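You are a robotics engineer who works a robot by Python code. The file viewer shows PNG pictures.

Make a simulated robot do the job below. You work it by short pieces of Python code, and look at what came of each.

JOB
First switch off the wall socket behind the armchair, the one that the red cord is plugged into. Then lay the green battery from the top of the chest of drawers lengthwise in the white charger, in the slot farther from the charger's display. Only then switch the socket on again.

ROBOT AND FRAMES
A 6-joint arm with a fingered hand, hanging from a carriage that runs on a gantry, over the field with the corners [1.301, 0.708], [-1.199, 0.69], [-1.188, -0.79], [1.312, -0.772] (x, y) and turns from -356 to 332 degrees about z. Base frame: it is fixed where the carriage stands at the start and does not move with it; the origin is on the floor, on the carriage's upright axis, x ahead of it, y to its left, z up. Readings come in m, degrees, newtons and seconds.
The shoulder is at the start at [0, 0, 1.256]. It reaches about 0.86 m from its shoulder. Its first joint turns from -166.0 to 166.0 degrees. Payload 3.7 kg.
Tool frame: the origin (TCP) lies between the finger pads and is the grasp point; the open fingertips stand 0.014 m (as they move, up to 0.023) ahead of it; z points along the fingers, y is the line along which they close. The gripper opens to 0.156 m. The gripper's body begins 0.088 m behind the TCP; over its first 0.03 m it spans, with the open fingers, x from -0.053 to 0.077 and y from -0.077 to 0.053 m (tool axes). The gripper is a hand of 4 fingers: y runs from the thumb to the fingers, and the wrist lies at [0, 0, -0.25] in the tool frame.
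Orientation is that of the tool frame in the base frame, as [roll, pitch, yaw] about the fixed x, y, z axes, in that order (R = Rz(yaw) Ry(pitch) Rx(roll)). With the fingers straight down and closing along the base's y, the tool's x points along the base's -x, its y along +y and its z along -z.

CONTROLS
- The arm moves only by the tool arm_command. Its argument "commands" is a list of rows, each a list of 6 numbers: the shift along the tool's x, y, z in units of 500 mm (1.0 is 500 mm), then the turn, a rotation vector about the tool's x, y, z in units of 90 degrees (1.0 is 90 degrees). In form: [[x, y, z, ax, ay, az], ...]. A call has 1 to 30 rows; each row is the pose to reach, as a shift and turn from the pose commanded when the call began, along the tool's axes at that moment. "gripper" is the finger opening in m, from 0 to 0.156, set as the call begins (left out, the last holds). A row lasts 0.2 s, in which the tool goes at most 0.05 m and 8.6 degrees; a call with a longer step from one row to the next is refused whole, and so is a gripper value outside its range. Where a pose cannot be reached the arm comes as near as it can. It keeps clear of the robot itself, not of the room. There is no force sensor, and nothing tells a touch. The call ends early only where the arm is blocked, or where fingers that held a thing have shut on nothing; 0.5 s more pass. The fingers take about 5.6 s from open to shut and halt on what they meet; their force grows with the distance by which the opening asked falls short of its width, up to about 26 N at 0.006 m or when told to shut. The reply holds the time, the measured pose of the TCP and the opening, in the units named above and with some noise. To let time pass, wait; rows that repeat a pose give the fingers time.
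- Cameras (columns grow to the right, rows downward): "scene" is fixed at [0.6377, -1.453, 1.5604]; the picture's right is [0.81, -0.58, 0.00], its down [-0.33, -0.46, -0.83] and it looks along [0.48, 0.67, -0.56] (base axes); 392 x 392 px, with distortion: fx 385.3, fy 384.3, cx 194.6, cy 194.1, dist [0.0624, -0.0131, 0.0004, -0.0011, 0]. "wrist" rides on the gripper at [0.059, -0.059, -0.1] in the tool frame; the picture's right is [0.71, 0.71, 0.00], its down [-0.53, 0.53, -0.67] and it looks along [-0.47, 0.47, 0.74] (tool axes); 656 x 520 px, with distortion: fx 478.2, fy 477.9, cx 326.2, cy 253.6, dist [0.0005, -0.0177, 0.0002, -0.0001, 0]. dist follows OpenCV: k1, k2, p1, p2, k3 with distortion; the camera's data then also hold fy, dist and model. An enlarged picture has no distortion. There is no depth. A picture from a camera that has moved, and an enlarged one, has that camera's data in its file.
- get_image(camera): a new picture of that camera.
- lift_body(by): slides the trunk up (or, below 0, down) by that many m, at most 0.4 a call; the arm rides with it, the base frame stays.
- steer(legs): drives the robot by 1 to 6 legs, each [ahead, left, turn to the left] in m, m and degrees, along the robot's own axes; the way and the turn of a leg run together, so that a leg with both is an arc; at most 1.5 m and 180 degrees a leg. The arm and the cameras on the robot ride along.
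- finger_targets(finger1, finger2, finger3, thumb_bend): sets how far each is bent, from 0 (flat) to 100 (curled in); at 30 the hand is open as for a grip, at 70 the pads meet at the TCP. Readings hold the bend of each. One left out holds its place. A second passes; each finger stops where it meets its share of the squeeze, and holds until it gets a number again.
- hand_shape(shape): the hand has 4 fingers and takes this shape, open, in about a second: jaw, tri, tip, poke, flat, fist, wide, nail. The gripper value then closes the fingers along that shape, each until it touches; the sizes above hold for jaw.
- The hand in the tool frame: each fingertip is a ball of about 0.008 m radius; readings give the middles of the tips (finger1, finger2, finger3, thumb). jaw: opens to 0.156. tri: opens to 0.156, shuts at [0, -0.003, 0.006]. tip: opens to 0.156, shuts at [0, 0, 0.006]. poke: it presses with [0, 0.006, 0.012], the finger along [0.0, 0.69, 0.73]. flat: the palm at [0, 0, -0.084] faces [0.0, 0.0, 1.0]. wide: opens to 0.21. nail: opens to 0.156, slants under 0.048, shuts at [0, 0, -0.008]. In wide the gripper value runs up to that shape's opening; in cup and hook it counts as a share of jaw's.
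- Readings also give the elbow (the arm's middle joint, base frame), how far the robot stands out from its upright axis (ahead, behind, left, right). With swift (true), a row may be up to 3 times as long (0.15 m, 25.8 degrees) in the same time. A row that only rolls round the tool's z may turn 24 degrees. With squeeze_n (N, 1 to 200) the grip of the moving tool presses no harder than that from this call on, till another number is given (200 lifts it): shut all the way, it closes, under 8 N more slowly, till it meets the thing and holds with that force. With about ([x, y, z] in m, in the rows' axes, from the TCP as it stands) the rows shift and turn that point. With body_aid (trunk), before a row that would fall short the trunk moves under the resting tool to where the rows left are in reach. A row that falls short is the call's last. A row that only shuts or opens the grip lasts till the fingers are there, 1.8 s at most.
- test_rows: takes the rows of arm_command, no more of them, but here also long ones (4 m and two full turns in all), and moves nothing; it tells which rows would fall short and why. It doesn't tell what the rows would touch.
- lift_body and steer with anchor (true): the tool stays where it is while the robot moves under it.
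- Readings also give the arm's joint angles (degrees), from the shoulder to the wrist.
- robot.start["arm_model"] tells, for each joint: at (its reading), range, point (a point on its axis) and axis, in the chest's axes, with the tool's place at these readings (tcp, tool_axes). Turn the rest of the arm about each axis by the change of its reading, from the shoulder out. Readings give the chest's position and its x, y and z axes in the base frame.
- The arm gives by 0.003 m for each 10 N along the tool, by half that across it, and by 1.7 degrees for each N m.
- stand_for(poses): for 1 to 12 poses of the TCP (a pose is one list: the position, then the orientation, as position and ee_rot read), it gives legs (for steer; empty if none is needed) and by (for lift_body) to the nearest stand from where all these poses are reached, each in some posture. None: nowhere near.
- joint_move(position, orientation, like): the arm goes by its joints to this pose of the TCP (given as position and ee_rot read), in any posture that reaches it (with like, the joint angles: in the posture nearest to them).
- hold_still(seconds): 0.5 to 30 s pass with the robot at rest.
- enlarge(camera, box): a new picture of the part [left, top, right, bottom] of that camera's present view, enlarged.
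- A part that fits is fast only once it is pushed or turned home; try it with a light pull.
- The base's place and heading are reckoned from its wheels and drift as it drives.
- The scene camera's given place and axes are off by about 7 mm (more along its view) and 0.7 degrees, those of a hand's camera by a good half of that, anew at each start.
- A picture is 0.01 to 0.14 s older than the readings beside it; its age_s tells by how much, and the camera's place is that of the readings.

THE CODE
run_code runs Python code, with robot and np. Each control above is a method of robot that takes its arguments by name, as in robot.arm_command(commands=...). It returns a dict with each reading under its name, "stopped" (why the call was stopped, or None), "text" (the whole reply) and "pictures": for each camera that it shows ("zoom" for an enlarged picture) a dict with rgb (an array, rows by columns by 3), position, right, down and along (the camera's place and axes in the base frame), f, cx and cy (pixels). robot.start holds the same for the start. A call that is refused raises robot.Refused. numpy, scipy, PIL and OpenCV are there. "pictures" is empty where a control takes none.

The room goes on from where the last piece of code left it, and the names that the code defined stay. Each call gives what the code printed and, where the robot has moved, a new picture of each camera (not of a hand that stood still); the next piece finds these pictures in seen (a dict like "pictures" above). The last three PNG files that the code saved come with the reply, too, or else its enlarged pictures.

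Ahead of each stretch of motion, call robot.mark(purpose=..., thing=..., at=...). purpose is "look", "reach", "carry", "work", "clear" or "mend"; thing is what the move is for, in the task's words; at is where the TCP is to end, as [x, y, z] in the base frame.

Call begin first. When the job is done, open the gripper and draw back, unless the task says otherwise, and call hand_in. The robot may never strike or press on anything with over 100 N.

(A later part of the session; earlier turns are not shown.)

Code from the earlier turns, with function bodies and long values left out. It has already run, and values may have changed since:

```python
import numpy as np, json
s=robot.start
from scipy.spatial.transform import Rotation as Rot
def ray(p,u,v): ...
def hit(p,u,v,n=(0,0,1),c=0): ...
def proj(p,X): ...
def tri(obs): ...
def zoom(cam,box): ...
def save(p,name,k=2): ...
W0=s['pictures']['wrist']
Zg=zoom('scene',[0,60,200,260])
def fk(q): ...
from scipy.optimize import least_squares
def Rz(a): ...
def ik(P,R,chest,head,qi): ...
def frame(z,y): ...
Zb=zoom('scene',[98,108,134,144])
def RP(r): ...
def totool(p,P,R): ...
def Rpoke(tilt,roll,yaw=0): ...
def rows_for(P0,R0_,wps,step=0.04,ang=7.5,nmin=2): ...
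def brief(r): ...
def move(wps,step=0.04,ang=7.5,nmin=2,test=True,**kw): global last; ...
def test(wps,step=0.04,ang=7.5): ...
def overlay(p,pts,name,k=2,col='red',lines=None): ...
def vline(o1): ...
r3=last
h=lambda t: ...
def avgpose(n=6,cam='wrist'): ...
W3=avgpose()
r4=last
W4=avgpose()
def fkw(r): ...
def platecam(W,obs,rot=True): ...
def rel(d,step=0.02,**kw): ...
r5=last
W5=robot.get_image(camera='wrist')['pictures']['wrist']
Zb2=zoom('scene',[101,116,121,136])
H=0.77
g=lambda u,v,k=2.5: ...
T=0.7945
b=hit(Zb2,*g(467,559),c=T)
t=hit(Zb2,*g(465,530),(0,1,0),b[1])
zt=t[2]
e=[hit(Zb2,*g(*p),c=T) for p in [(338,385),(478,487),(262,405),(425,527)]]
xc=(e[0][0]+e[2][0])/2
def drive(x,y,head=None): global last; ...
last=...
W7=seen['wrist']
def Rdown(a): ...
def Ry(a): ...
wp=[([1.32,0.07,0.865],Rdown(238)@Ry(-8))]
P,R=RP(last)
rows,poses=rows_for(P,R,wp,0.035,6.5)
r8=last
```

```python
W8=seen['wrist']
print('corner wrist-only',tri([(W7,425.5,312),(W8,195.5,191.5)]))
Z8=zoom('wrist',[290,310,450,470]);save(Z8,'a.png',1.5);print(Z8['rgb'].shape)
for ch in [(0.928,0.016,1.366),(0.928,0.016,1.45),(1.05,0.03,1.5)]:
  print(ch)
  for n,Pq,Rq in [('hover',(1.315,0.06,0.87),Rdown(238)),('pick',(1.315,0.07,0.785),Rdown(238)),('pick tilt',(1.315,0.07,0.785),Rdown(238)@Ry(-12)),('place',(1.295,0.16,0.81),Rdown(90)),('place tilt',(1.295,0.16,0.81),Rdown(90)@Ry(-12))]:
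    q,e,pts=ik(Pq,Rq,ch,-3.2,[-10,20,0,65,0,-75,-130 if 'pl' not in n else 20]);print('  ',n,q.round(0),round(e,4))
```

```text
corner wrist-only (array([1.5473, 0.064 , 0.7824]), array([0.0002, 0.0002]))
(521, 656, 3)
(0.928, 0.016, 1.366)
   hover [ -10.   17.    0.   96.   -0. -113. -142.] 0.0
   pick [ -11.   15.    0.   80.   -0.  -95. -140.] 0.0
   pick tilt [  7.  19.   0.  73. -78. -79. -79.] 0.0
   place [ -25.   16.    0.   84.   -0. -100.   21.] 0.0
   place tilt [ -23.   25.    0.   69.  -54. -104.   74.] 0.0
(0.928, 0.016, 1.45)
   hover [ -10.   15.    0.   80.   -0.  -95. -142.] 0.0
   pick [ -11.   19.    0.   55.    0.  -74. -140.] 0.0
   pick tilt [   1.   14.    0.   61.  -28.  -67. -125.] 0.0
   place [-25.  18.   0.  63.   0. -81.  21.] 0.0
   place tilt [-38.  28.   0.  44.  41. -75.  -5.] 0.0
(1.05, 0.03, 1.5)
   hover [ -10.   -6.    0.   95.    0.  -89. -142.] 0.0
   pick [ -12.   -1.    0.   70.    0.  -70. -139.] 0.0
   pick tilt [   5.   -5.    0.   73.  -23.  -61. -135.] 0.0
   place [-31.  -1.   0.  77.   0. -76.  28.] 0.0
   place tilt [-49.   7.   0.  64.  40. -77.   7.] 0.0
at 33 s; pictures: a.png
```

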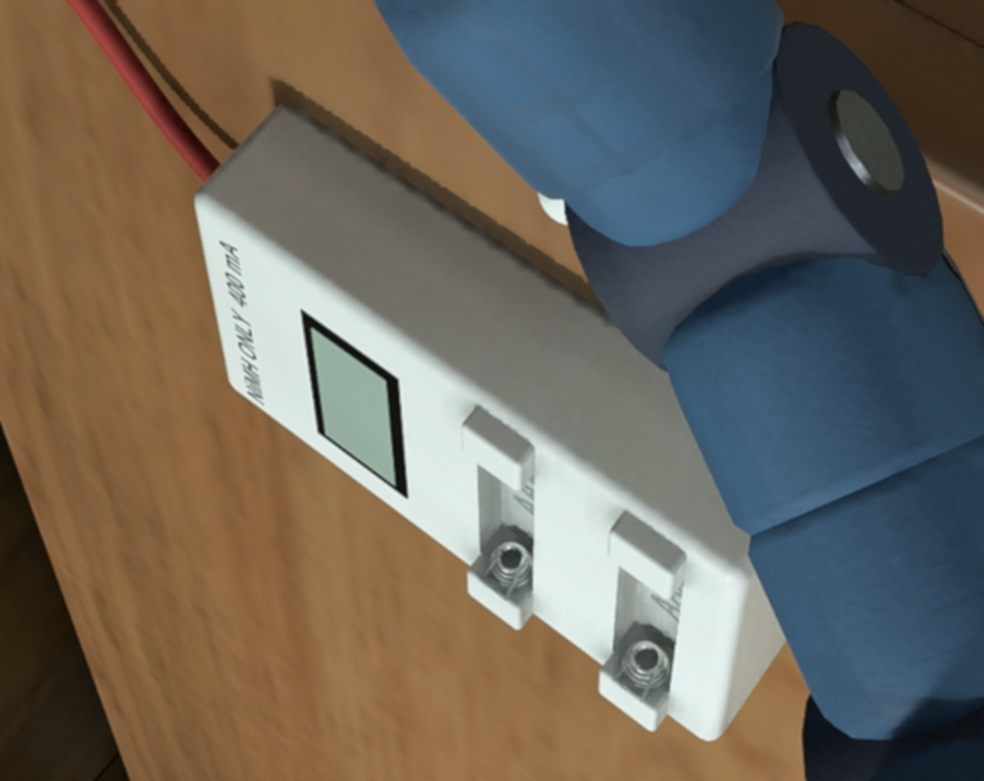

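```python
k=1.5
for n,p in dict(c_xp_ym=(197,197),c_xp_yp=(231,388),c_xm_yp=(714,742),c_xm_ym=(742,572)).items(): print(n,hit(Z8,*g(*p,k),c=0.805))
print('bat + end',hit(Z8,*g(555,205,k),c=0.786))
P,R=RP(last);q=np.array(last['joint angles'])
for cz in [1.366,1.39,1.42,1.45,1.47]:
    q,e,pts=ik(P,R,(0.928,0.016,cz),-3.2,q);print(cz,q.round(0),round(e,4))
ch=(0.928,0.016,1.47)
wp=[([1.325,0.085,0.85],Rdown(238)@Ry(-11))]
rows,poses=rows_for(P,R,wp,0.035,6.5)
for p,Rr in poses:
    q,e,pts=ik(p,Rr,ch,-3.2,q);print(q.round(0),round(e,4),p+Rr@[0.11,0,-0.007])
for n,Pq,Rq in [('pick tilt',(1.33,0.09,0.785),Rdown(238)@Ry(-11)),('place',(1.31,0.18,0.81),Rdown(90)),('place tilt',(1.31,0.18,0.81),Rdown(90)@Ry(-11)),('place tilt',(1.31,0.18,0.85),Rdown(90)@Ry(-11))]:
    q,e,pts=ik(Pq,Rq,ch,-3.2,[-10,20,0,65,0,-75,-130 if 'pl' not in n else 20]);print('  ',n,q.round(0),round(e,4))
```

```text
c_xp_ym [1.4112 0.1552 0.805 ]
c_xp_yp [1.4118 0.2252 0.805 ]
c_xm_yp [1.3036 0.2244 0.805 ]
c_xm_ym [1.3038 0.1545 0.805 ]
bat + end [1.351  0.1233 0.786 ]
1.366 [ 44.   3.   0. 109. -83. -58. -91.] 0.0
1.39 [  44.   -0.    0.  104.  -71.  -56. -104.] 0.0
1.42 [  42.   -2.    0.   98.  -59.  -53. -117.] 0.0
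1.45 [  41.   -3.    0.   92.  -50.  -49. -126.] 0.0
1.47 [  40.   -3.    0.   87.  -46.  -46. -132.] 0.0
[  36.   -3.    0.   88.  -44.  -49. -130.] 0.0 [ 1.2468 -0.1572  0.8251]
[  28.   -2.    0.   89.  -41.  -56. -127.] 0.0 [ 1.2487 -0.1302  0.8272]
[  21.    1.    0.   88.  -40.  -62. -124.] 0.0 [ 1.2515 -0.1032  0.8293]
[  14.    4.    0.   85.  -39.  -67. -120.] 0.0 [ 1.255  -0.0761  0.8314]
[   8.    8.    0.   80.  -40.  -72. -115.] 0.0 [ 1.2593 -0.0489  0.8333]
[   3.   13.    0.   73.  -42.  -75. -111.] 0.0 [ 1.2643 -0.0215  0.8351]
[   0.   16.    0.   69.  -43.  -76. -109.] 0.0 [ 1.2671 -0.0077  0.8359]
   pick tilt [  -5.   20.    0.   48.  -19.  -60. -130.] 0.0
   place [-26.  25.   0.  47.   0. -72.  23.] 0.0
   place tilt [-36.  36.   0.  24.  22. -64.  13.] 0.0
   place tilt [-39.  32.   0.  42.  42. -77.  -6.] 0.0
at 33 s; pictures: none, as the robot has not moved
```

```python
def go(wps,step=0.04,ang=7.5,nmin=2,**kw):
    global last
    P,R=RP(last);rows,poses=rows_for(P,R,wps,step,ang,nmin)
    t=robot.test_rows(commands=rows)['text']
    if not t.startswith('every row'): print('NOT MOVED',t);return None
    last=robot.arm_command(commands=rows,**kw);brief(last);print(last['fingertips'],last['bend']);return last
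robot.mark(purpose='reach',thing='green battery',at=[1.338,0.101,0.785])
last=robot.lift_body(by=0.09,anchor=True);brief(last)
go([([1.336,0.098,0.835],Rdown(238)@Ry(-10))],0.03,6,gripper=0.024)
r9=last
W9=robot.get_image(camera='wrist')['pictures']['wrist'];save(W9,'a.png',2)
```

```text
{'clock': 34.6, 'stopped': None, 'position': [1.3113, -0.0979, 0.8769], 'ee_rot': [-154.7, 32.0, -129.8], 'grip_width': 0.03, 'joint angles': [40.8, -2.9, 0.0, 90.4, -50.0, -48.3, -127.4], 'elbow': [0.9419, 0.0026, 1.1163], 'robot x, y, heading': [0.9296, 0.0174, -3.2], 'chest position': [0.9286, 0.0166, 1.4531]}
{'clock': 36.6, 'stopped': None, 'position': [1.3354, 0.0983, 0.8353], 'ee_rot': [-179.9, 9.8, -122.3], 'grip_width': 0.0246, 'joint angles': [-3.8, 18.2, 0.0, 66.0, -36.3, -76.1, -111.2], 'elbow': [1.0661, 0.0167, 1.1404], 'robot x, y, heading': [0.9296, 0.0174, -3.2], 'chest position': [0.9284, 0.0165, 1.4531]}
[[0.1131, 0.0001, -0.0091], [0.0004, 0.02, -0.0077], [-0.1146, 0.0004, -0.0109], [-0.0002, -0.0208, -0.0082]] [5.0, 70.0, 2.0, 58.0]
at 37 s; pictures: scene, wrist, a.png
```

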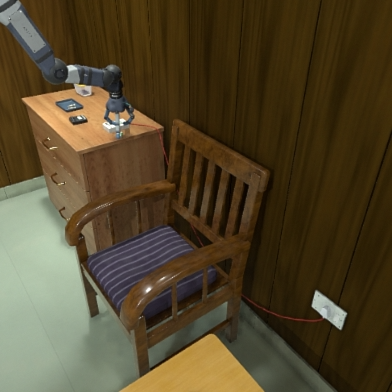

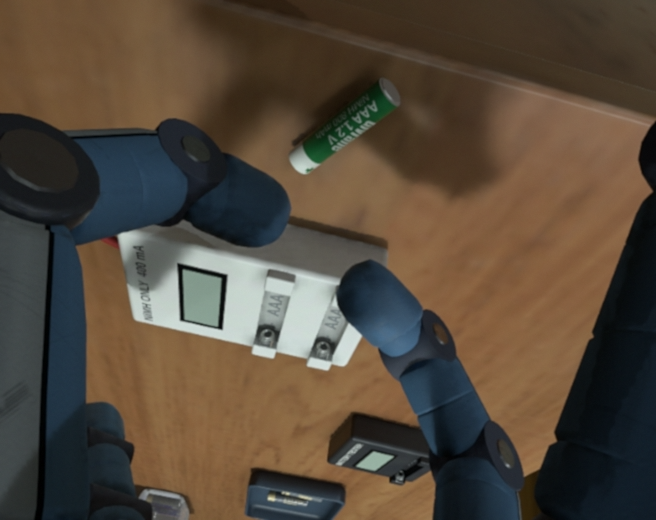

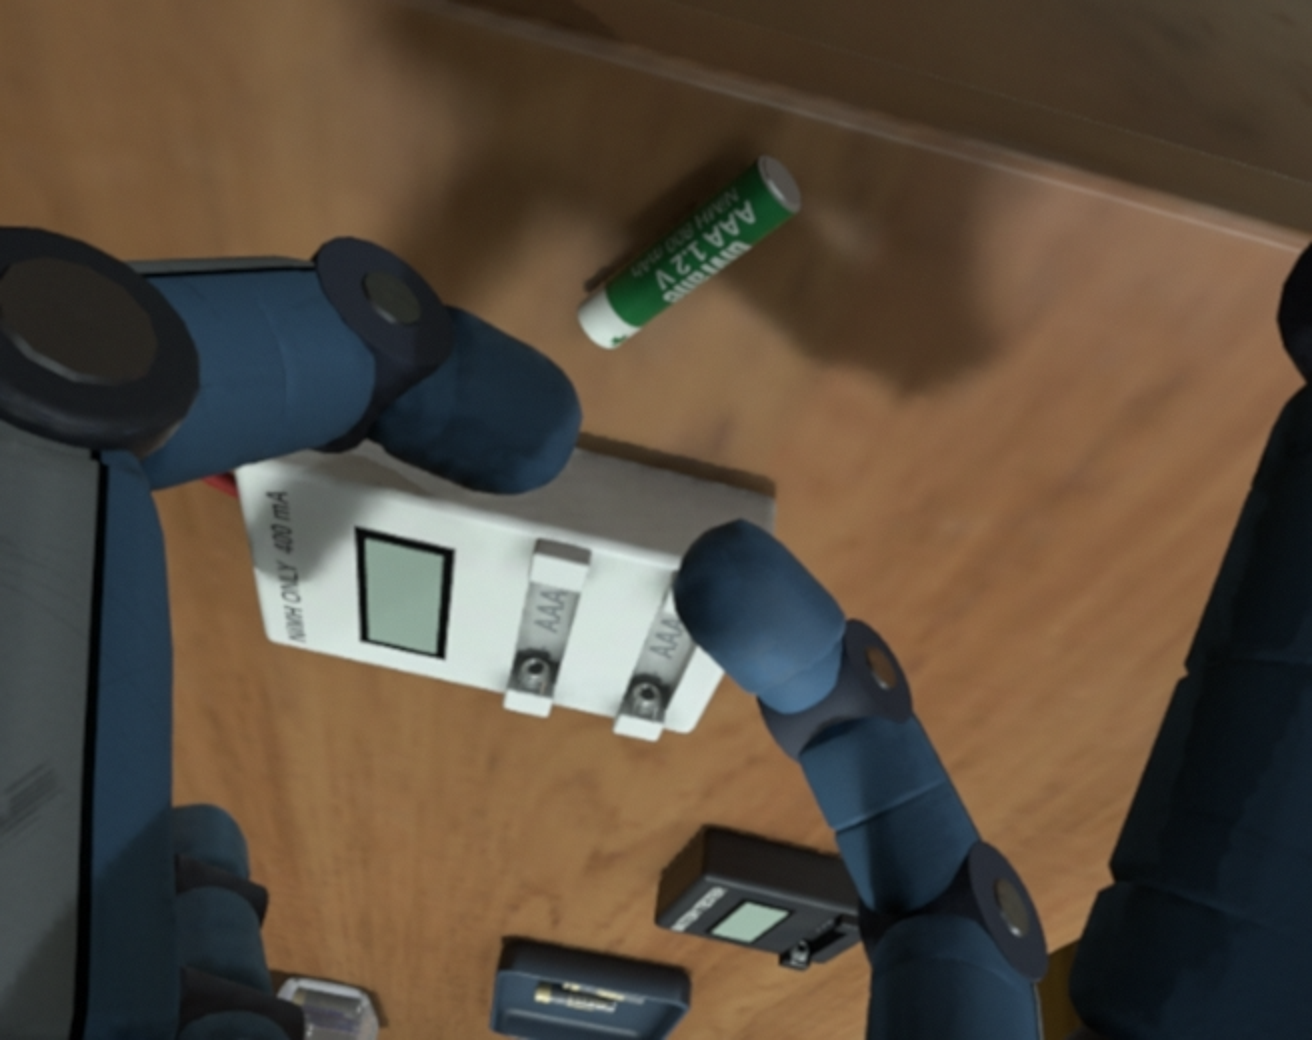

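```python
Z9c=zoom('wrist',[160,235,360,385]);save(Z9c,'a.png',2)
Z9b=zoom('wrist',[270,60,420,190]);save(Z9b,'b.png',1.5)
Z9s=zoom('scene',[98,100,140,142]);save(Z9s,'c.png',2.5)
```

```text
at 37 s; pictures: a.png, b.png, c.png
```

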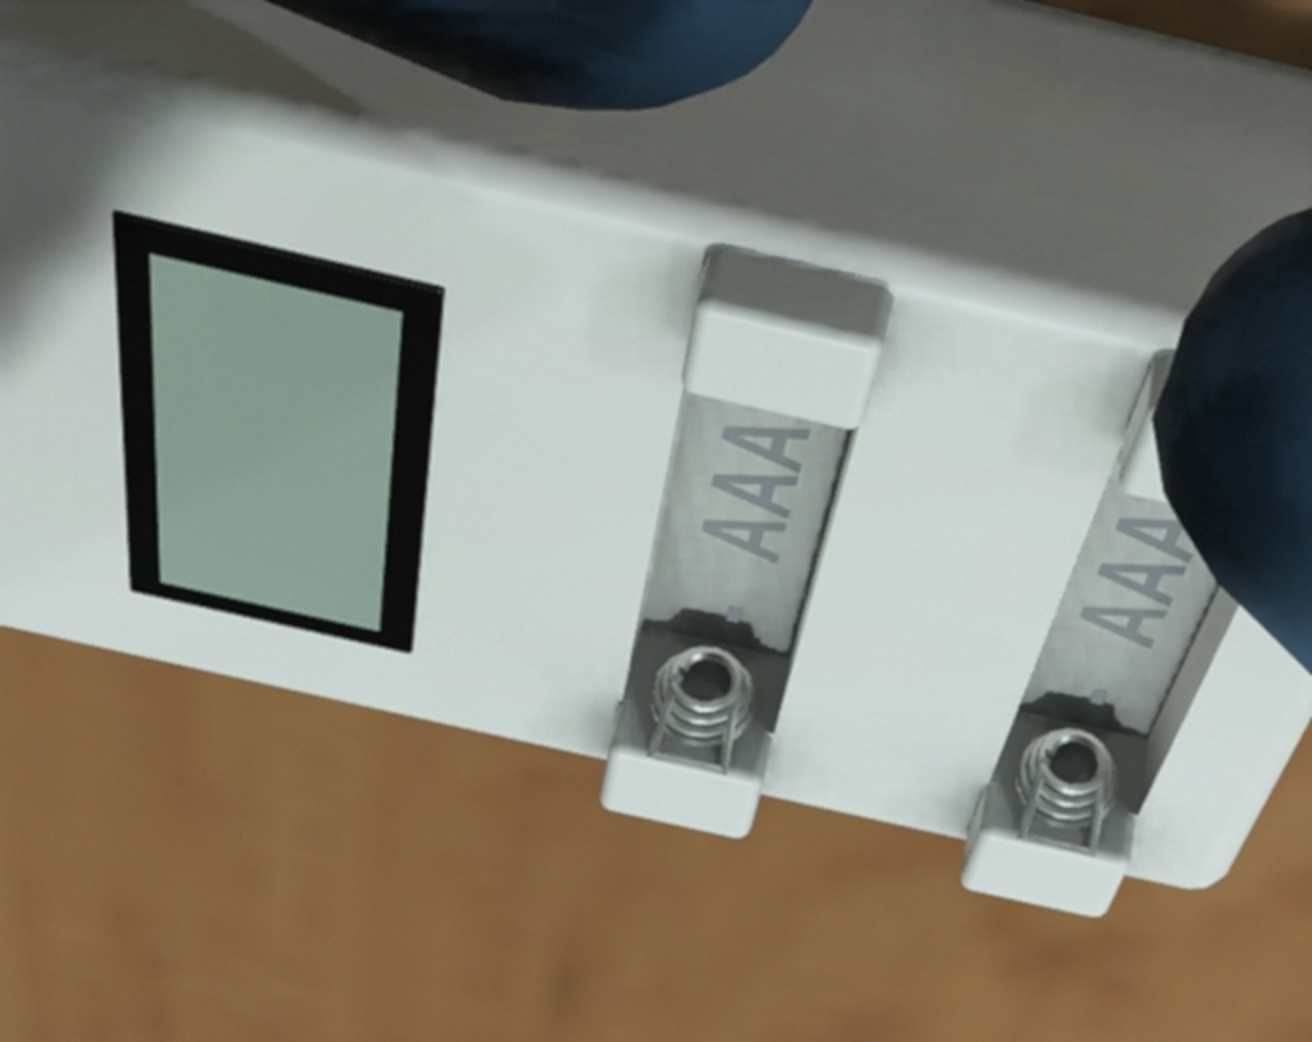

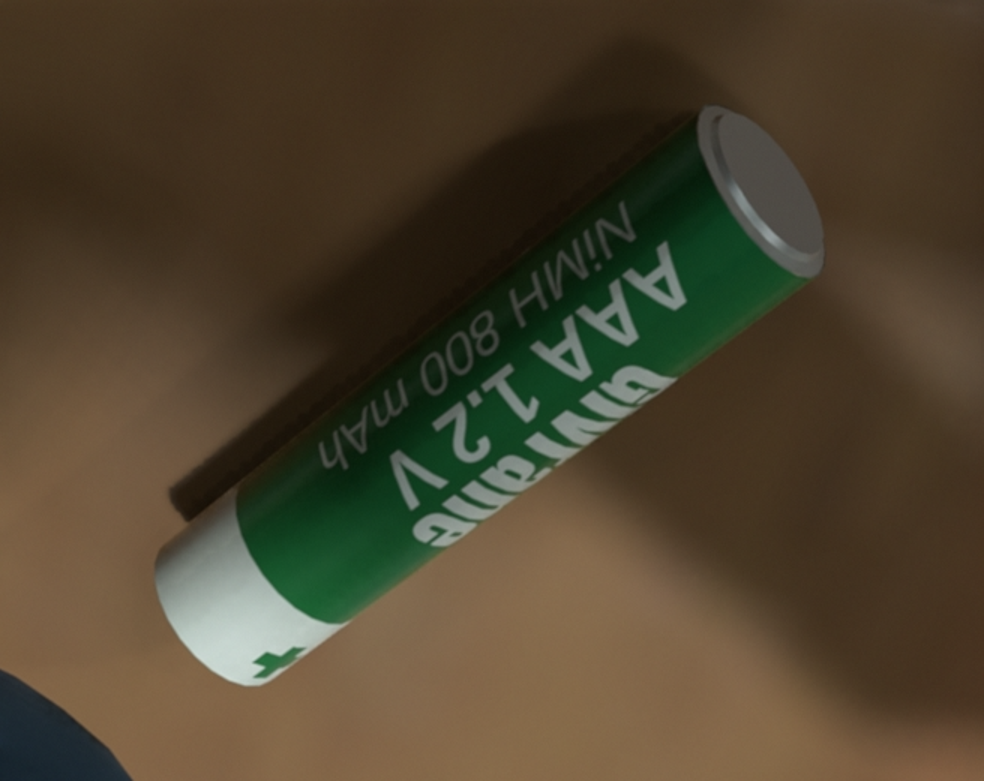

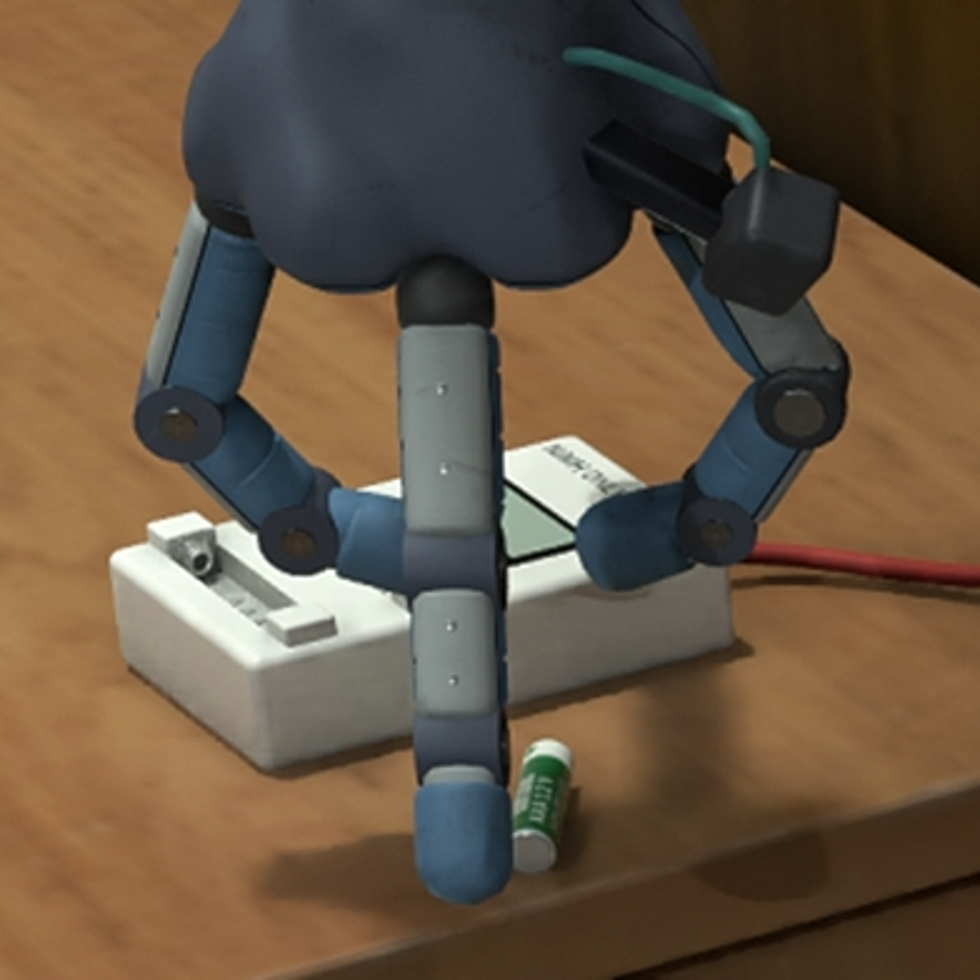

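```python
d8=[(302,309),(398,379),(408,498),(317,432)];d9=[(113,210),(445,288),(412,653),(131,590)];ds=[(559,335),(473,356),(383,288),(467,268)]
for a,b,c in zip(d8,d9,ds):
    print(tri([(Z8,*g(*a,1.5)),(Z9c,*g(*b,2))]),hit(Zb,*g(*c,2),c=0.795))
print('spring',tri([(Z8,*g(647,655,1.5)),(Z9c,*g(1074,760,2))]))
for zc in [0.78,0.785,0.79]:
    n=hit(Z9b,*g(760,192,1.5),c=zc);p_=hit(Z9b,*g(217,615,1.5),c=zc)
    o,d1=ray(Z9b,*g(704,107,1.5));o,d2=ray(Z9b,*g(815,275,1.5))
    print(zc,n,p_,np.linalg.norm(n-p_),np.degrees(np.arctan2(*(p_-n)[[1,0]])),'dia',np.linalg.norm(d1-d2)*np.linalg.norm(n-o),'mid',(n+p_)/2)
for rr,W in [(r8,W8),(r9,W9)]:
    print(fkw(rr)[0],rr['position'],totool(W,*RP(rr))['position'])
WT=totool(W9,*RP(r9))
tp=np.array(r9['fingertips'])
def ball(p,c,r=0.008):
    c=np.array(c);d=c-p['position'];d/=np.linalg.norm(d);a=np.cross(d,[0.1,0.2,1]);a/=np.linalg.norm(a);b=np.cross(d,a)
    t=np.linspace(0,2*np.pi,40)[:,None];return c+r*(np.cos(t)*a+np.sin(t)*b)
Z9f=zoom('wrist',[160,120,460,380]);ZT=totool(Z9f,*RP(r9))
overlay(ZT,tp[[1,3]],'a.png',2,lines=[ball(ZT,tp[1]),ball(ZT,tp[3])])
```

```text
(array([1.3864, 0.1617, 0.808 ]), array([0.0002, 0.0002])) [1.3745 0.1619 0.795 ]
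(array([1.366 , 0.1616, 0.8083]), array([0.0003, 0.0003])) [1.3537 0.1628 0.795 ]
(array([1.3659, 0.2059, 0.8082]), array([0.0004, 0.0004])) [1.3541 0.2084 0.795 ]
(array([1.3858, 0.2042, 0.809 ]), array([0.0003, 0.0003])) [1.3746 0.2075 0.795 ]
spring (array([1.3176, 0.2053, 0.8057]), array([0.0006, 0.0006]))
0.78 [1.3254 0.0834 0.78  ] [1.3488 0.1204 0.78  ] 0.04372642594954804 57.66522675556165 dia 0.010544269480568752 mid [1.3371 0.1019 0.78  ]
0.785 [1.3261 0.0807 0.785 ] [1.3487 0.1163 0.785 ] 0.04218132255910463 57.6652267555617 dia 0.010171680452986815 mid [1.3374 0.0985 0.785 ]
0.79 [1.3268 0.0779 0.79  ] [1.3486 0.1122 0.79  ] 0.04063621916866121 57.66522675556173 dia 0.00979909142540488 mid [1.3377 0.095  0.79  ]
[ 1.3105 -0.0992  0.8773] [1.3106, -0.0985, 0.8769] [ 0.0588 -0.0574 -0.0995]
[1.3369 0.0997 0.8346] [1.3354, 0.0983, 0.8353] [ 0.0579 -0.0588 -0.0974]
at 37 s; pictures: a.png
```

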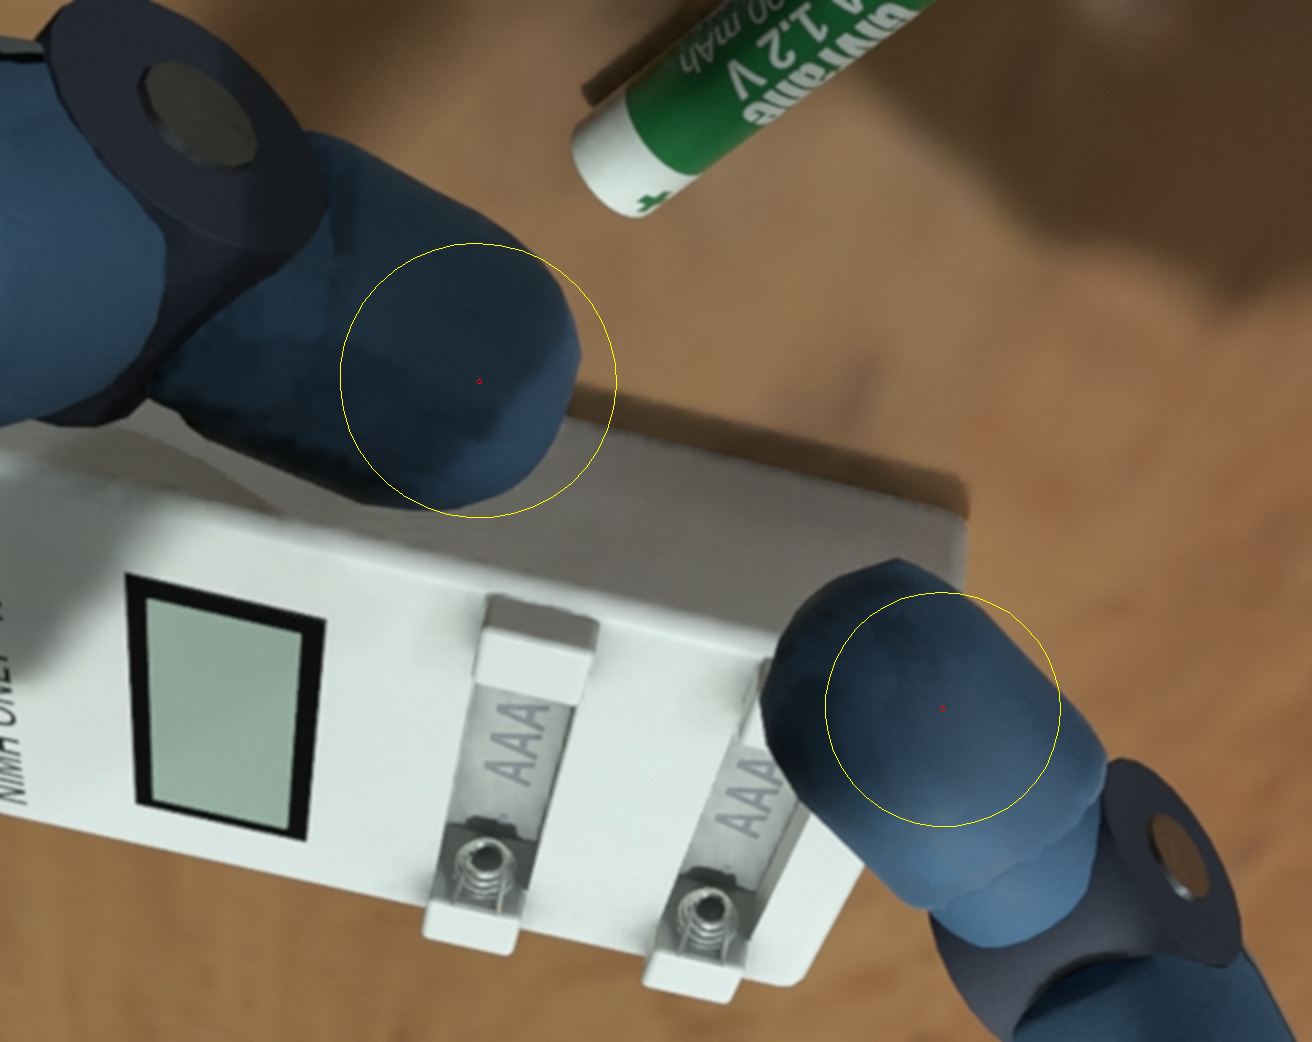

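```python
rt=np.array([1,1,0])/np.sqrt(2)
al=np.mean([totool(W,*RP(rr))['along'] for rr,W in [(s,W0),(r3,W3),(r4,W4),(r5,W5),(r8,W8),(r9,W9)]],0);al-=rt*(al@rt);al/=np.linalg.norm(al);dn=np.cross(al,rt)
C0=np.array([0.0587,-0.0587,-0.1])
def camT(p,x):
    q=dict(p);Rr=Rot.from_rotvec(x[3:]).as_matrix();q.update(position=C0+x[:3],right=Rr@rt,down=Rr@dn,along=Rr@al);return q
obs=[(W0,(485,355),(0,0.086,0.006),1),(W0,(151,353),(-0.086,0,0.006),1),(W3,h((634,436)),(0,0,0.006),1),(W3,h((785,555)),(0.0226,0,-0.0318),1),(W3,h((762,740)),(0,0.0225,-0.032),1),(W3,h((495,742)),(-0.0228,0,-0.0317),1),(Z9f,h((447,366)),(0,-0.0206,-0.008),2),(Z9f,h((883,685)),(0,0.0202,-0.008),2),(W9,h((204,846)),(-0.1146,0,-0.011),1)]
def f(x):
    return np.r_[np.concatenate([(proj(camT(p,x),X)[0]-uv)/k/2.5 for p,uv,X,k in obs]),x[:3]/0.004,x[3:]/0.006]
o=least_squares(f,np.zeros(6));XC=o.x;print(XC[:3],np.degrees(XC[3:]),o.fun.round(1), np.sqrt(np.diag(np.linalg.inv(o.jac.T@o.jac))))
def best(rr,W):
    P1,R1=RP(rr);P2,R2=fkw(rr)
    R3=np.stack([W['right'],W['down'],W['along']],1)@np.stack([rt,dn,al],1).T
    R=Rot.from_matrix(np.array([R1,R2,R3])).mean().as_matrix()
    return (P1+P2+W['position']-R@C0)/3,R
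def camW(p,P,R):
    q=camT(p,XC);q['position']=P+R@q['position']
    for k in ['right','down','along']:q[k]=R@q[k]
    return q
B8=best(r8,W8);B9=best(r9,W9);print(B9[0])
for a,b in zip(d8,d9): print(tri([(camW(Z8,*B8),*g(*a,1.5)),(camW(Z9c,*B9),*g(*b,2))]))
Zq=camW(Z9b,*B9)
for zc in [0.78,0.785,0.79]:
    n=hit(Zq,*g(760,192,1.5),c=zc);p_=hit(Zq,*g(217,615,1.5),c=zc)
    o,d1=ray(Zq,*g(704,107,1.5));o,d2=ray(Zq,*g(815,275,1.5))
    print(zc,n,p_,np.linalg.norm(n-p_),np.degrees(np.arctan2(*(p_-n)[[1,0]])),'dia',np.linalg.norm(d1-d2)*np.linalg.norm(n-o),'mid',(n+p_)/2)
```

```text
[0.0021 0.0018 0.0001] [ 0.0201 -0.1141 -0.044 ] [ 0.  -0.8  0.8 -0.2  0.1  1.7  0.3 -0.4 -0.1 -0.   0.9 -0.7 -1.3 -0.4
  0.5  1.  -1.1  0.2  0.5  0.4  0.   0.1 -0.3 -0.1] [0.0006 0.0008 0.0009 0.005  0.0044 0.0042]
[1.3362 0.0991 0.8342]
(array([1.386 , 0.1661, 0.8047]), array([0.0007, 0.0007]))
(array([1.3648, 0.1646, 0.8057]), array([0.0007, 0.0007]))
(array([1.3646, 0.2094, 0.8058]), array([0.0009, 0.0009]))
(array([1.3853, 0.2094, 0.8058]), array([0.0008, 0.0008]))
0.78 [1.3228 0.0831 0.78  ] [1.3463 0.1204 0.78  ] 0.04405894112083107 57.72143497918851 dia 0.010613901880703068 mid [1.3345 0.1018 0.78  ]
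0.785 [1.3235 0.0804 0.785 ] [1.3462 0.1163 0.785 ] 0.04251166727438687 57.72143497918822 dia 0.010241159995152538 mid [1.3348 0.0983 0.785 ]
0.79 [1.3242 0.0776 0.79  ] [1.3461 0.1122 0.79  ] 0.04096439342794254 57.72143497918814 dia 0.009868418109602008 mid [1.3351 0.0949 0.79  ]
at 37 s; pictures: none, as the robot has not moved
```

```python
ZT=camT(Z9f,XC)
for xs in [0.009,0.010,0.011]:
    jt=hit(ZT,*h((198,114)),(1,0,0),xs);jf=hit(ZT,*h((1178,857)),(1,0,0),xs);print(xs,jt,jf)
    J=[B9[0]+B9[1]@j for j in (jt,jf)]
    def sh(p,d):
        q=dict(p);q['position']=p['position']+d;return q
    def f(d): return np.r_[(proj(sh(Z9s,d),J)-np.array([g(714,535),g(295,540)])).ravel(),d*10]
    o=least_squares(f,np.zeros(3));DS=o.x;print(DS,o.fun.round(1))
    print(' neg',tri([(Zq,*g(760,192,1.5)),(sh(Zb2,DS),*g(877,911))]),' pos',tri([(Zq,*g(217,615,1.5)),(sh(Zb2,DS),*g(912,755))]))
    print(' disp',[tri([(sh(Zb,DS),*g(*c,2)),(camW(Z9c,*B9),*g(*b,2))])[0] for b,c in zip(d9,ds)])
```

```text
0.009 [ 0.009  -0.0416 -0.0162] [ 0.009   0.0393 -0.0165]
[0.0174 0.017  0.0042] [-0.  -0.9  0.   0.9  0.2  0.2  0. ]
 neg (array([1.324 , 0.0789, 0.7872]), array([0.0003, 0.0003]))  pos (array([1.3463, 0.1141, 0.7874]), array([0.0003, 0.0003]))
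 disp [array([1.385 , 0.1643, 0.8063]), array([1.3641, 0.164 , 0.8068]), array([1.3638, 0.2076, 0.8075]), array([1.3844, 0.2076, 0.8072])]
0.01 [ 0.01   -0.0419 -0.0178] [ 0.01    0.0374 -0.0182]
[ 0.0304  0.0442 -0.0079] [-0.1 -0.9  0.1  0.9  0.3  0.4 -0.1]
 neg (array([1.3244, 0.0775, 0.7898]), array([0.0003, 0.0003]))  pos (array([1.3462, 0.112 , 0.79  ]), array([0.0003, 0.0003]))
 disp [array([1.3842, 0.1611, 0.8086]), array([1.3637, 0.1609, 0.809 ]), array([1.3634, 0.2036, 0.8097]), array([1.3836, 0.2037, 0.8095])]
0.011 [ 0.011  -0.0422 -0.0195] [ 0.011   0.0355 -0.0198]
[ 0.0435  0.0715 -0.02  ] [-0.1 -0.9  0.1  0.9  0.4  0.7 -0.2]
 neg (array([1.3248, 0.076 , 0.7924]), array([0.0003, 0.0003]))  pos (array([1.3462, 0.1098, 0.7926]), array([0.0003, 0.0003]))
 disp [array([1.3834, 0.158 , 0.8108]), array([1.3633, 0.1578, 0.8112]), array([1.363 , 0.1997, 0.8119]), array([1.3828, 0.1997, 0.8117])]
at 37 s; pictures: none, as the robot has not moved
```

```python
CMD=(B9[0].copy(),B9[1].copy())
def gc(wps,step=0.04,ang=7.5,nmin=2,hold=0,**kw):
    global last,CMD
    rows,poses=rows_for(*CMD,wps,step,ang,nmin);rows+= [rows[-1]]*hold
    t=robot.test_rows(commands=rows)['text']
    if not t.startswith('every row'): print('NOT MOVED',t);return None
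    last=robot.arm_command(commands=rows,**kw);CMD=poses[-1];brief(last);print(last['fingertips'],last['bend']);return last
Rg=Rdown(237.7)@Ry(-13)
gc([([1.336,0.0992,0.787],Rg)],0.016,5)
r10=last
Z10f=zoom('wrist',[160,120,460,380]);save(Z10f,'a.png',2)
Z10s=zoom('scene',[100,108,140,148]);save(Z10s,'b.png',2.5)
B10=best(r10,Z10f);print(B10[0])
```

```text
{'clock': 38.0, 'stopped': None, 'position': [1.3355, 0.0975, 0.7861], 'ee_rot': [179.9, 13.1, -122.3], 'grip_width': 0.0246, 'joint angles': [-3.7, 19.0, 0.0, 52.8, -24.7, -62.7, -124.3], 'elbow': [1.0722, 0.0192, 1.1416], 'robot x, y, heading': [0.9296, 0.0174, -3.2], 'chest position': [0.9286, 0.0166, 1.4531]}
[[0.1131, 0.0001, -0.0091], [0.0004, 0.02, -0.0077], [-0.1146, 0.0004, -0.0109], [-0.0002, -0.0208, -0.0082]] [5.0, 70.0, 2.0, 58.0]
[1.3359 0.0985 0.7856]
at 38 s; pictures: scene, wrist, a.png, b.png
```

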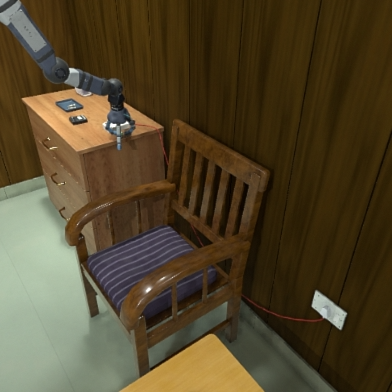

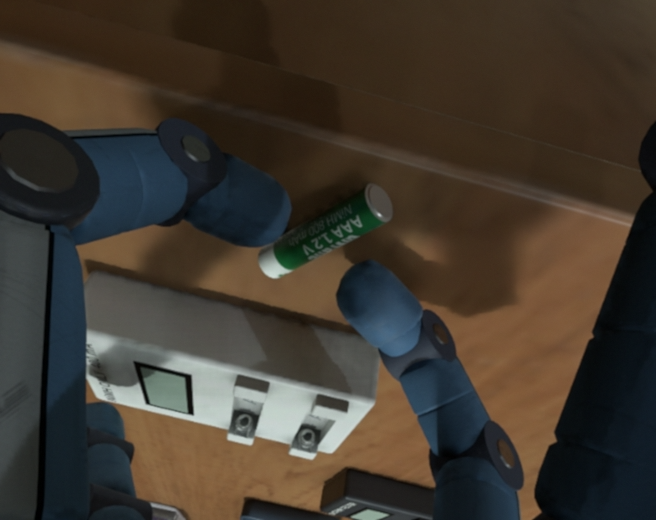

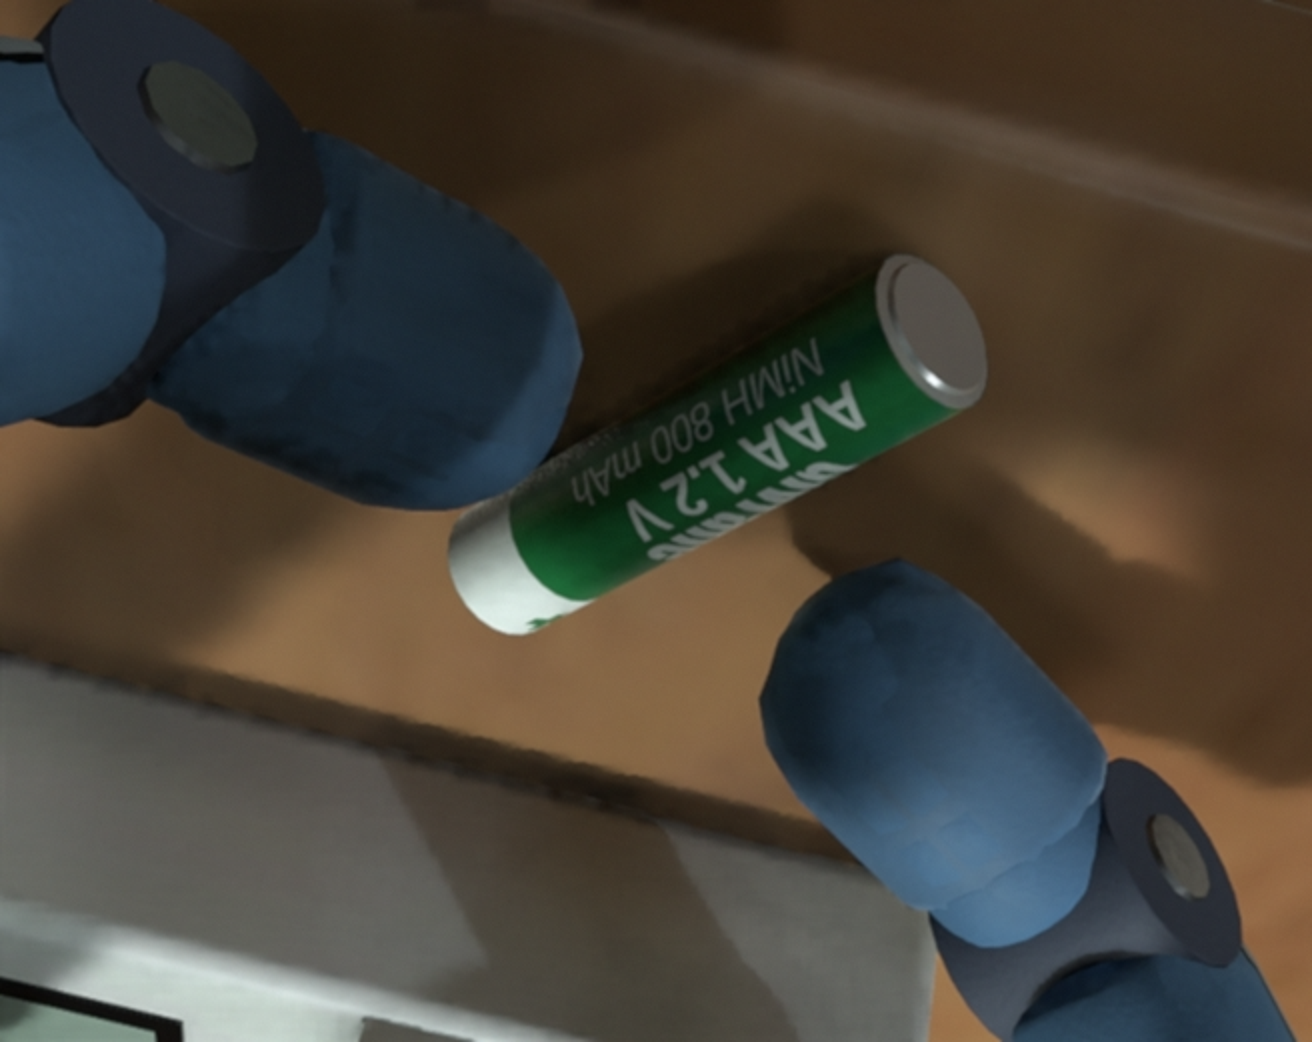

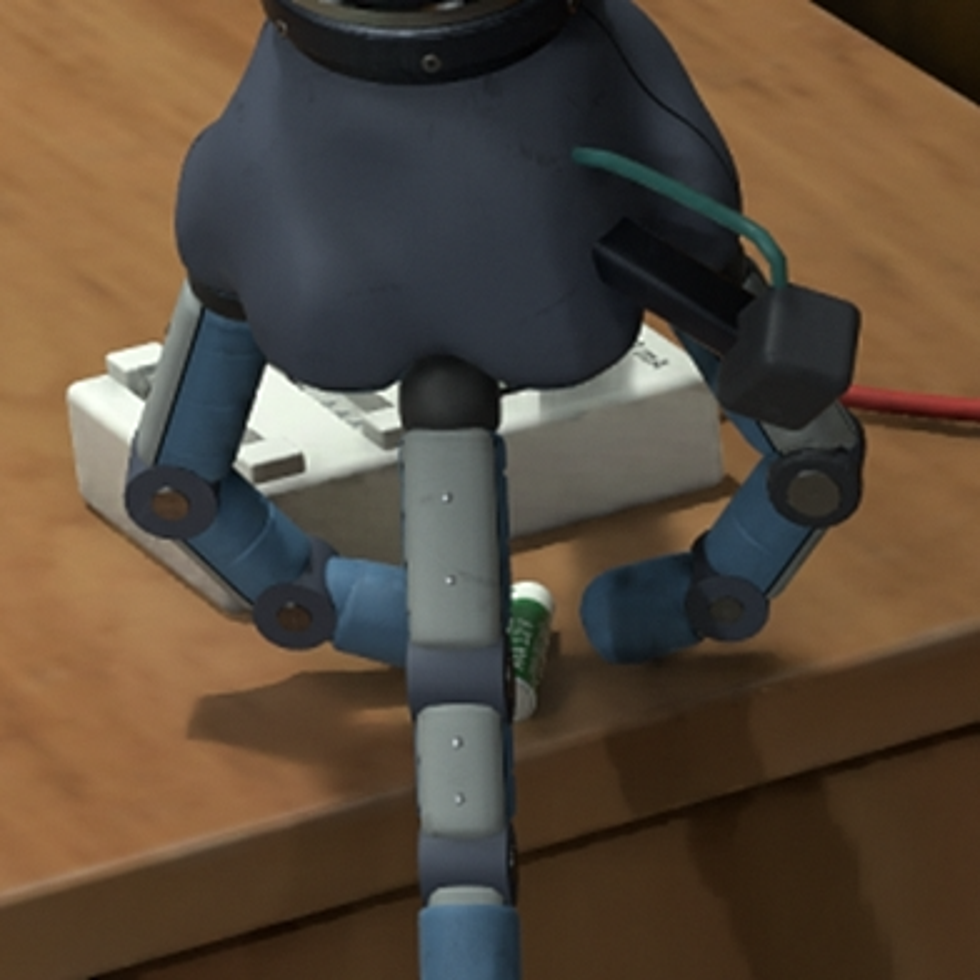

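```python
Zq10=camW(Z10f,*B10)
n=tri([(Zq,*g(760,192,1.5)),(Zq10,*h((931,332)))]);p_=tri([(Zq,*g(217,615,1.5)),(Zq10,*h((503,568)))]);print(n,p_,np.linalg.norm(n[0]-p_[0]))
xs=0.0085
jt=hit(ZT,*h((198,114)),(1,0,0),xs);jf=hit(ZT,*h((1178,857)),(1,0,0),xs);print(jt,jf)
J=[B10[0]+B10[1]@j for j in (jt,jf)]
def f(d): return np.r_[(proj(sh(Z10s,d),J)-np.array([g(729,610),g(292,616)])).ravel(),d*10]
o=least_squares(f,np.zeros(3));DS=o.x;print(DS,o.fun.round(1))
n2=tri([(Zq10,*h((931,332))),(sh(Zb2,DS),*g(877,911))]);p2=tri([(Zq10,*h((503,568))),(sh(Zb2,DS),*g(912,755))]);print(n2,p2,np.linalg.norm(n2[0]-p2[0]))
pm=B10[0]+B10[1]@[0,-0.0004,-0.008];print('pinch',pm)
Rd=Rdown(237.7)
for a,b in [(n,p_),(n2,p2)]: print('mid - pinch (along neg, across, down)',Rd.T@((a[0]+b[0])/2-pm))
Z10c=zoom('wrist',[120,320,380,480]);save(Z10c,'a.png',2)
```

```text
(array([1.3238, 0.0796, 0.7865]), array([0.0001, 0.0001])) (array([1.3463, 0.1162, 0.7851]), array([0.0001, 0.0001])) 0.04304520223757446
[ 0.0085 -0.0415 -0.0154] [ 0.0085  0.0402 -0.0157]
[0.0156 0.0144 0.0046] [-0.  -0.5  0.   0.5  0.2  0.1  0. ]
(array([1.324 , 0.0799, 0.7858]), array([0.0002, 0.0002])) (array([1.3464, 0.115 , 0.7859]), array([0., 0.])) 0.041632463682215085
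pinch [1.3353 0.0967 0.7934]
mid - pinch (along neg, across, down) [-0.0009  0.0008  0.0076]
mid - pinch (along neg, across, down) [-0.0006  0.0005  0.0075]
at 38 s; pictures: a.png
```

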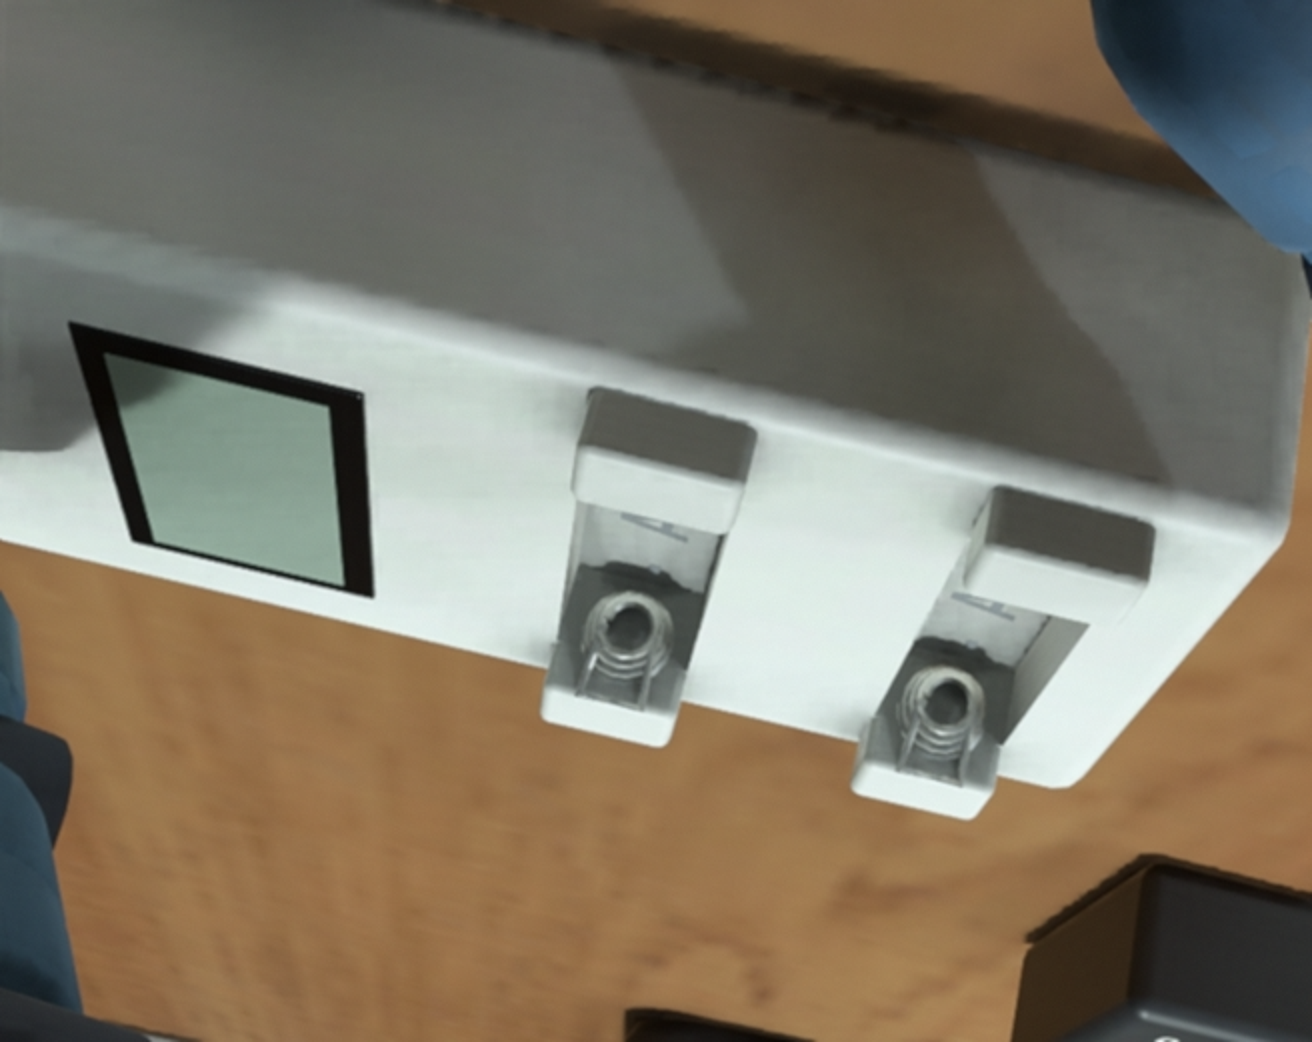

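```python
gc([(CMD[0]+Rd@[-0.0008,0.0005,0.0047],Rg)],0.004)
last=robot.arm_command(commands=[[0]*6],gripper=0.0,squeeze_n=6);brief(last);print(last['fingertips'],last['bend'])
r11=last
Z11f=zoom('wrist',[160,120,460,380]);save(Z11f,'a.png',2)
Z11s=zoom('scene',[100,108,140,148]);save(Z11s,'b.png',2.5)
B11=best(r11,Z11f);print(B11[0])
```

```text
{'clock': 39.0, 'stopped': None, 'position': [1.3368, 0.0989, 0.7811], 'ee_rot': [179.9, 13.0, -122.2], 'grip_width': 0.0246, 'joint angles': [-4.1, 19.6, 0.0, 50.8, -23.5, -61.4, -125.3], 'elbow': [1.0757, 0.0181, 1.1462], 'robot x, y, heading': [0.9296, 0.0174, -3.2], 'chest position': [0.9286, 0.0166, 1.4531]}
[[0.1131, 0.0001, -0.0091], [0.0004, 0.02, -0.0077], [-0.1146, 0.0004, -0.0109], [-0.0002, -0.0208, -0.0082]] [5.0, 70.0, 2.0, 58.0]
{'clock': 40.7, 'stopped': None, 'position': [1.3376, 0.0992, 0.7843], 'ee_rot': [179.9, 13.2, -122.2], 'grip_width': 0.0048, 'joint angles': [-4.0, 19.6, 0.0, 51.0, -23.7, -61.4, -125.2], 'elbow': [1.0757, 0.0181, 1.1462], 'robot x, y, heading': [0.9296, 0.0174, -3.2], 'chest position': [0.9287, 0.0167, 1.4531]}
[[0.1029, 0.0003, -0.0032], [0.0003, 0.0102, -0.0077], [-0.1086, -0.0003, -0.0048], [-0.0005, -0.0102, -0.0085]] [15.0, 74.0, 10.0, 63.0]
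[1.3375 0.0998 0.7829]
at 41 s; pictures: scene, wrist, a.png, b.png
```

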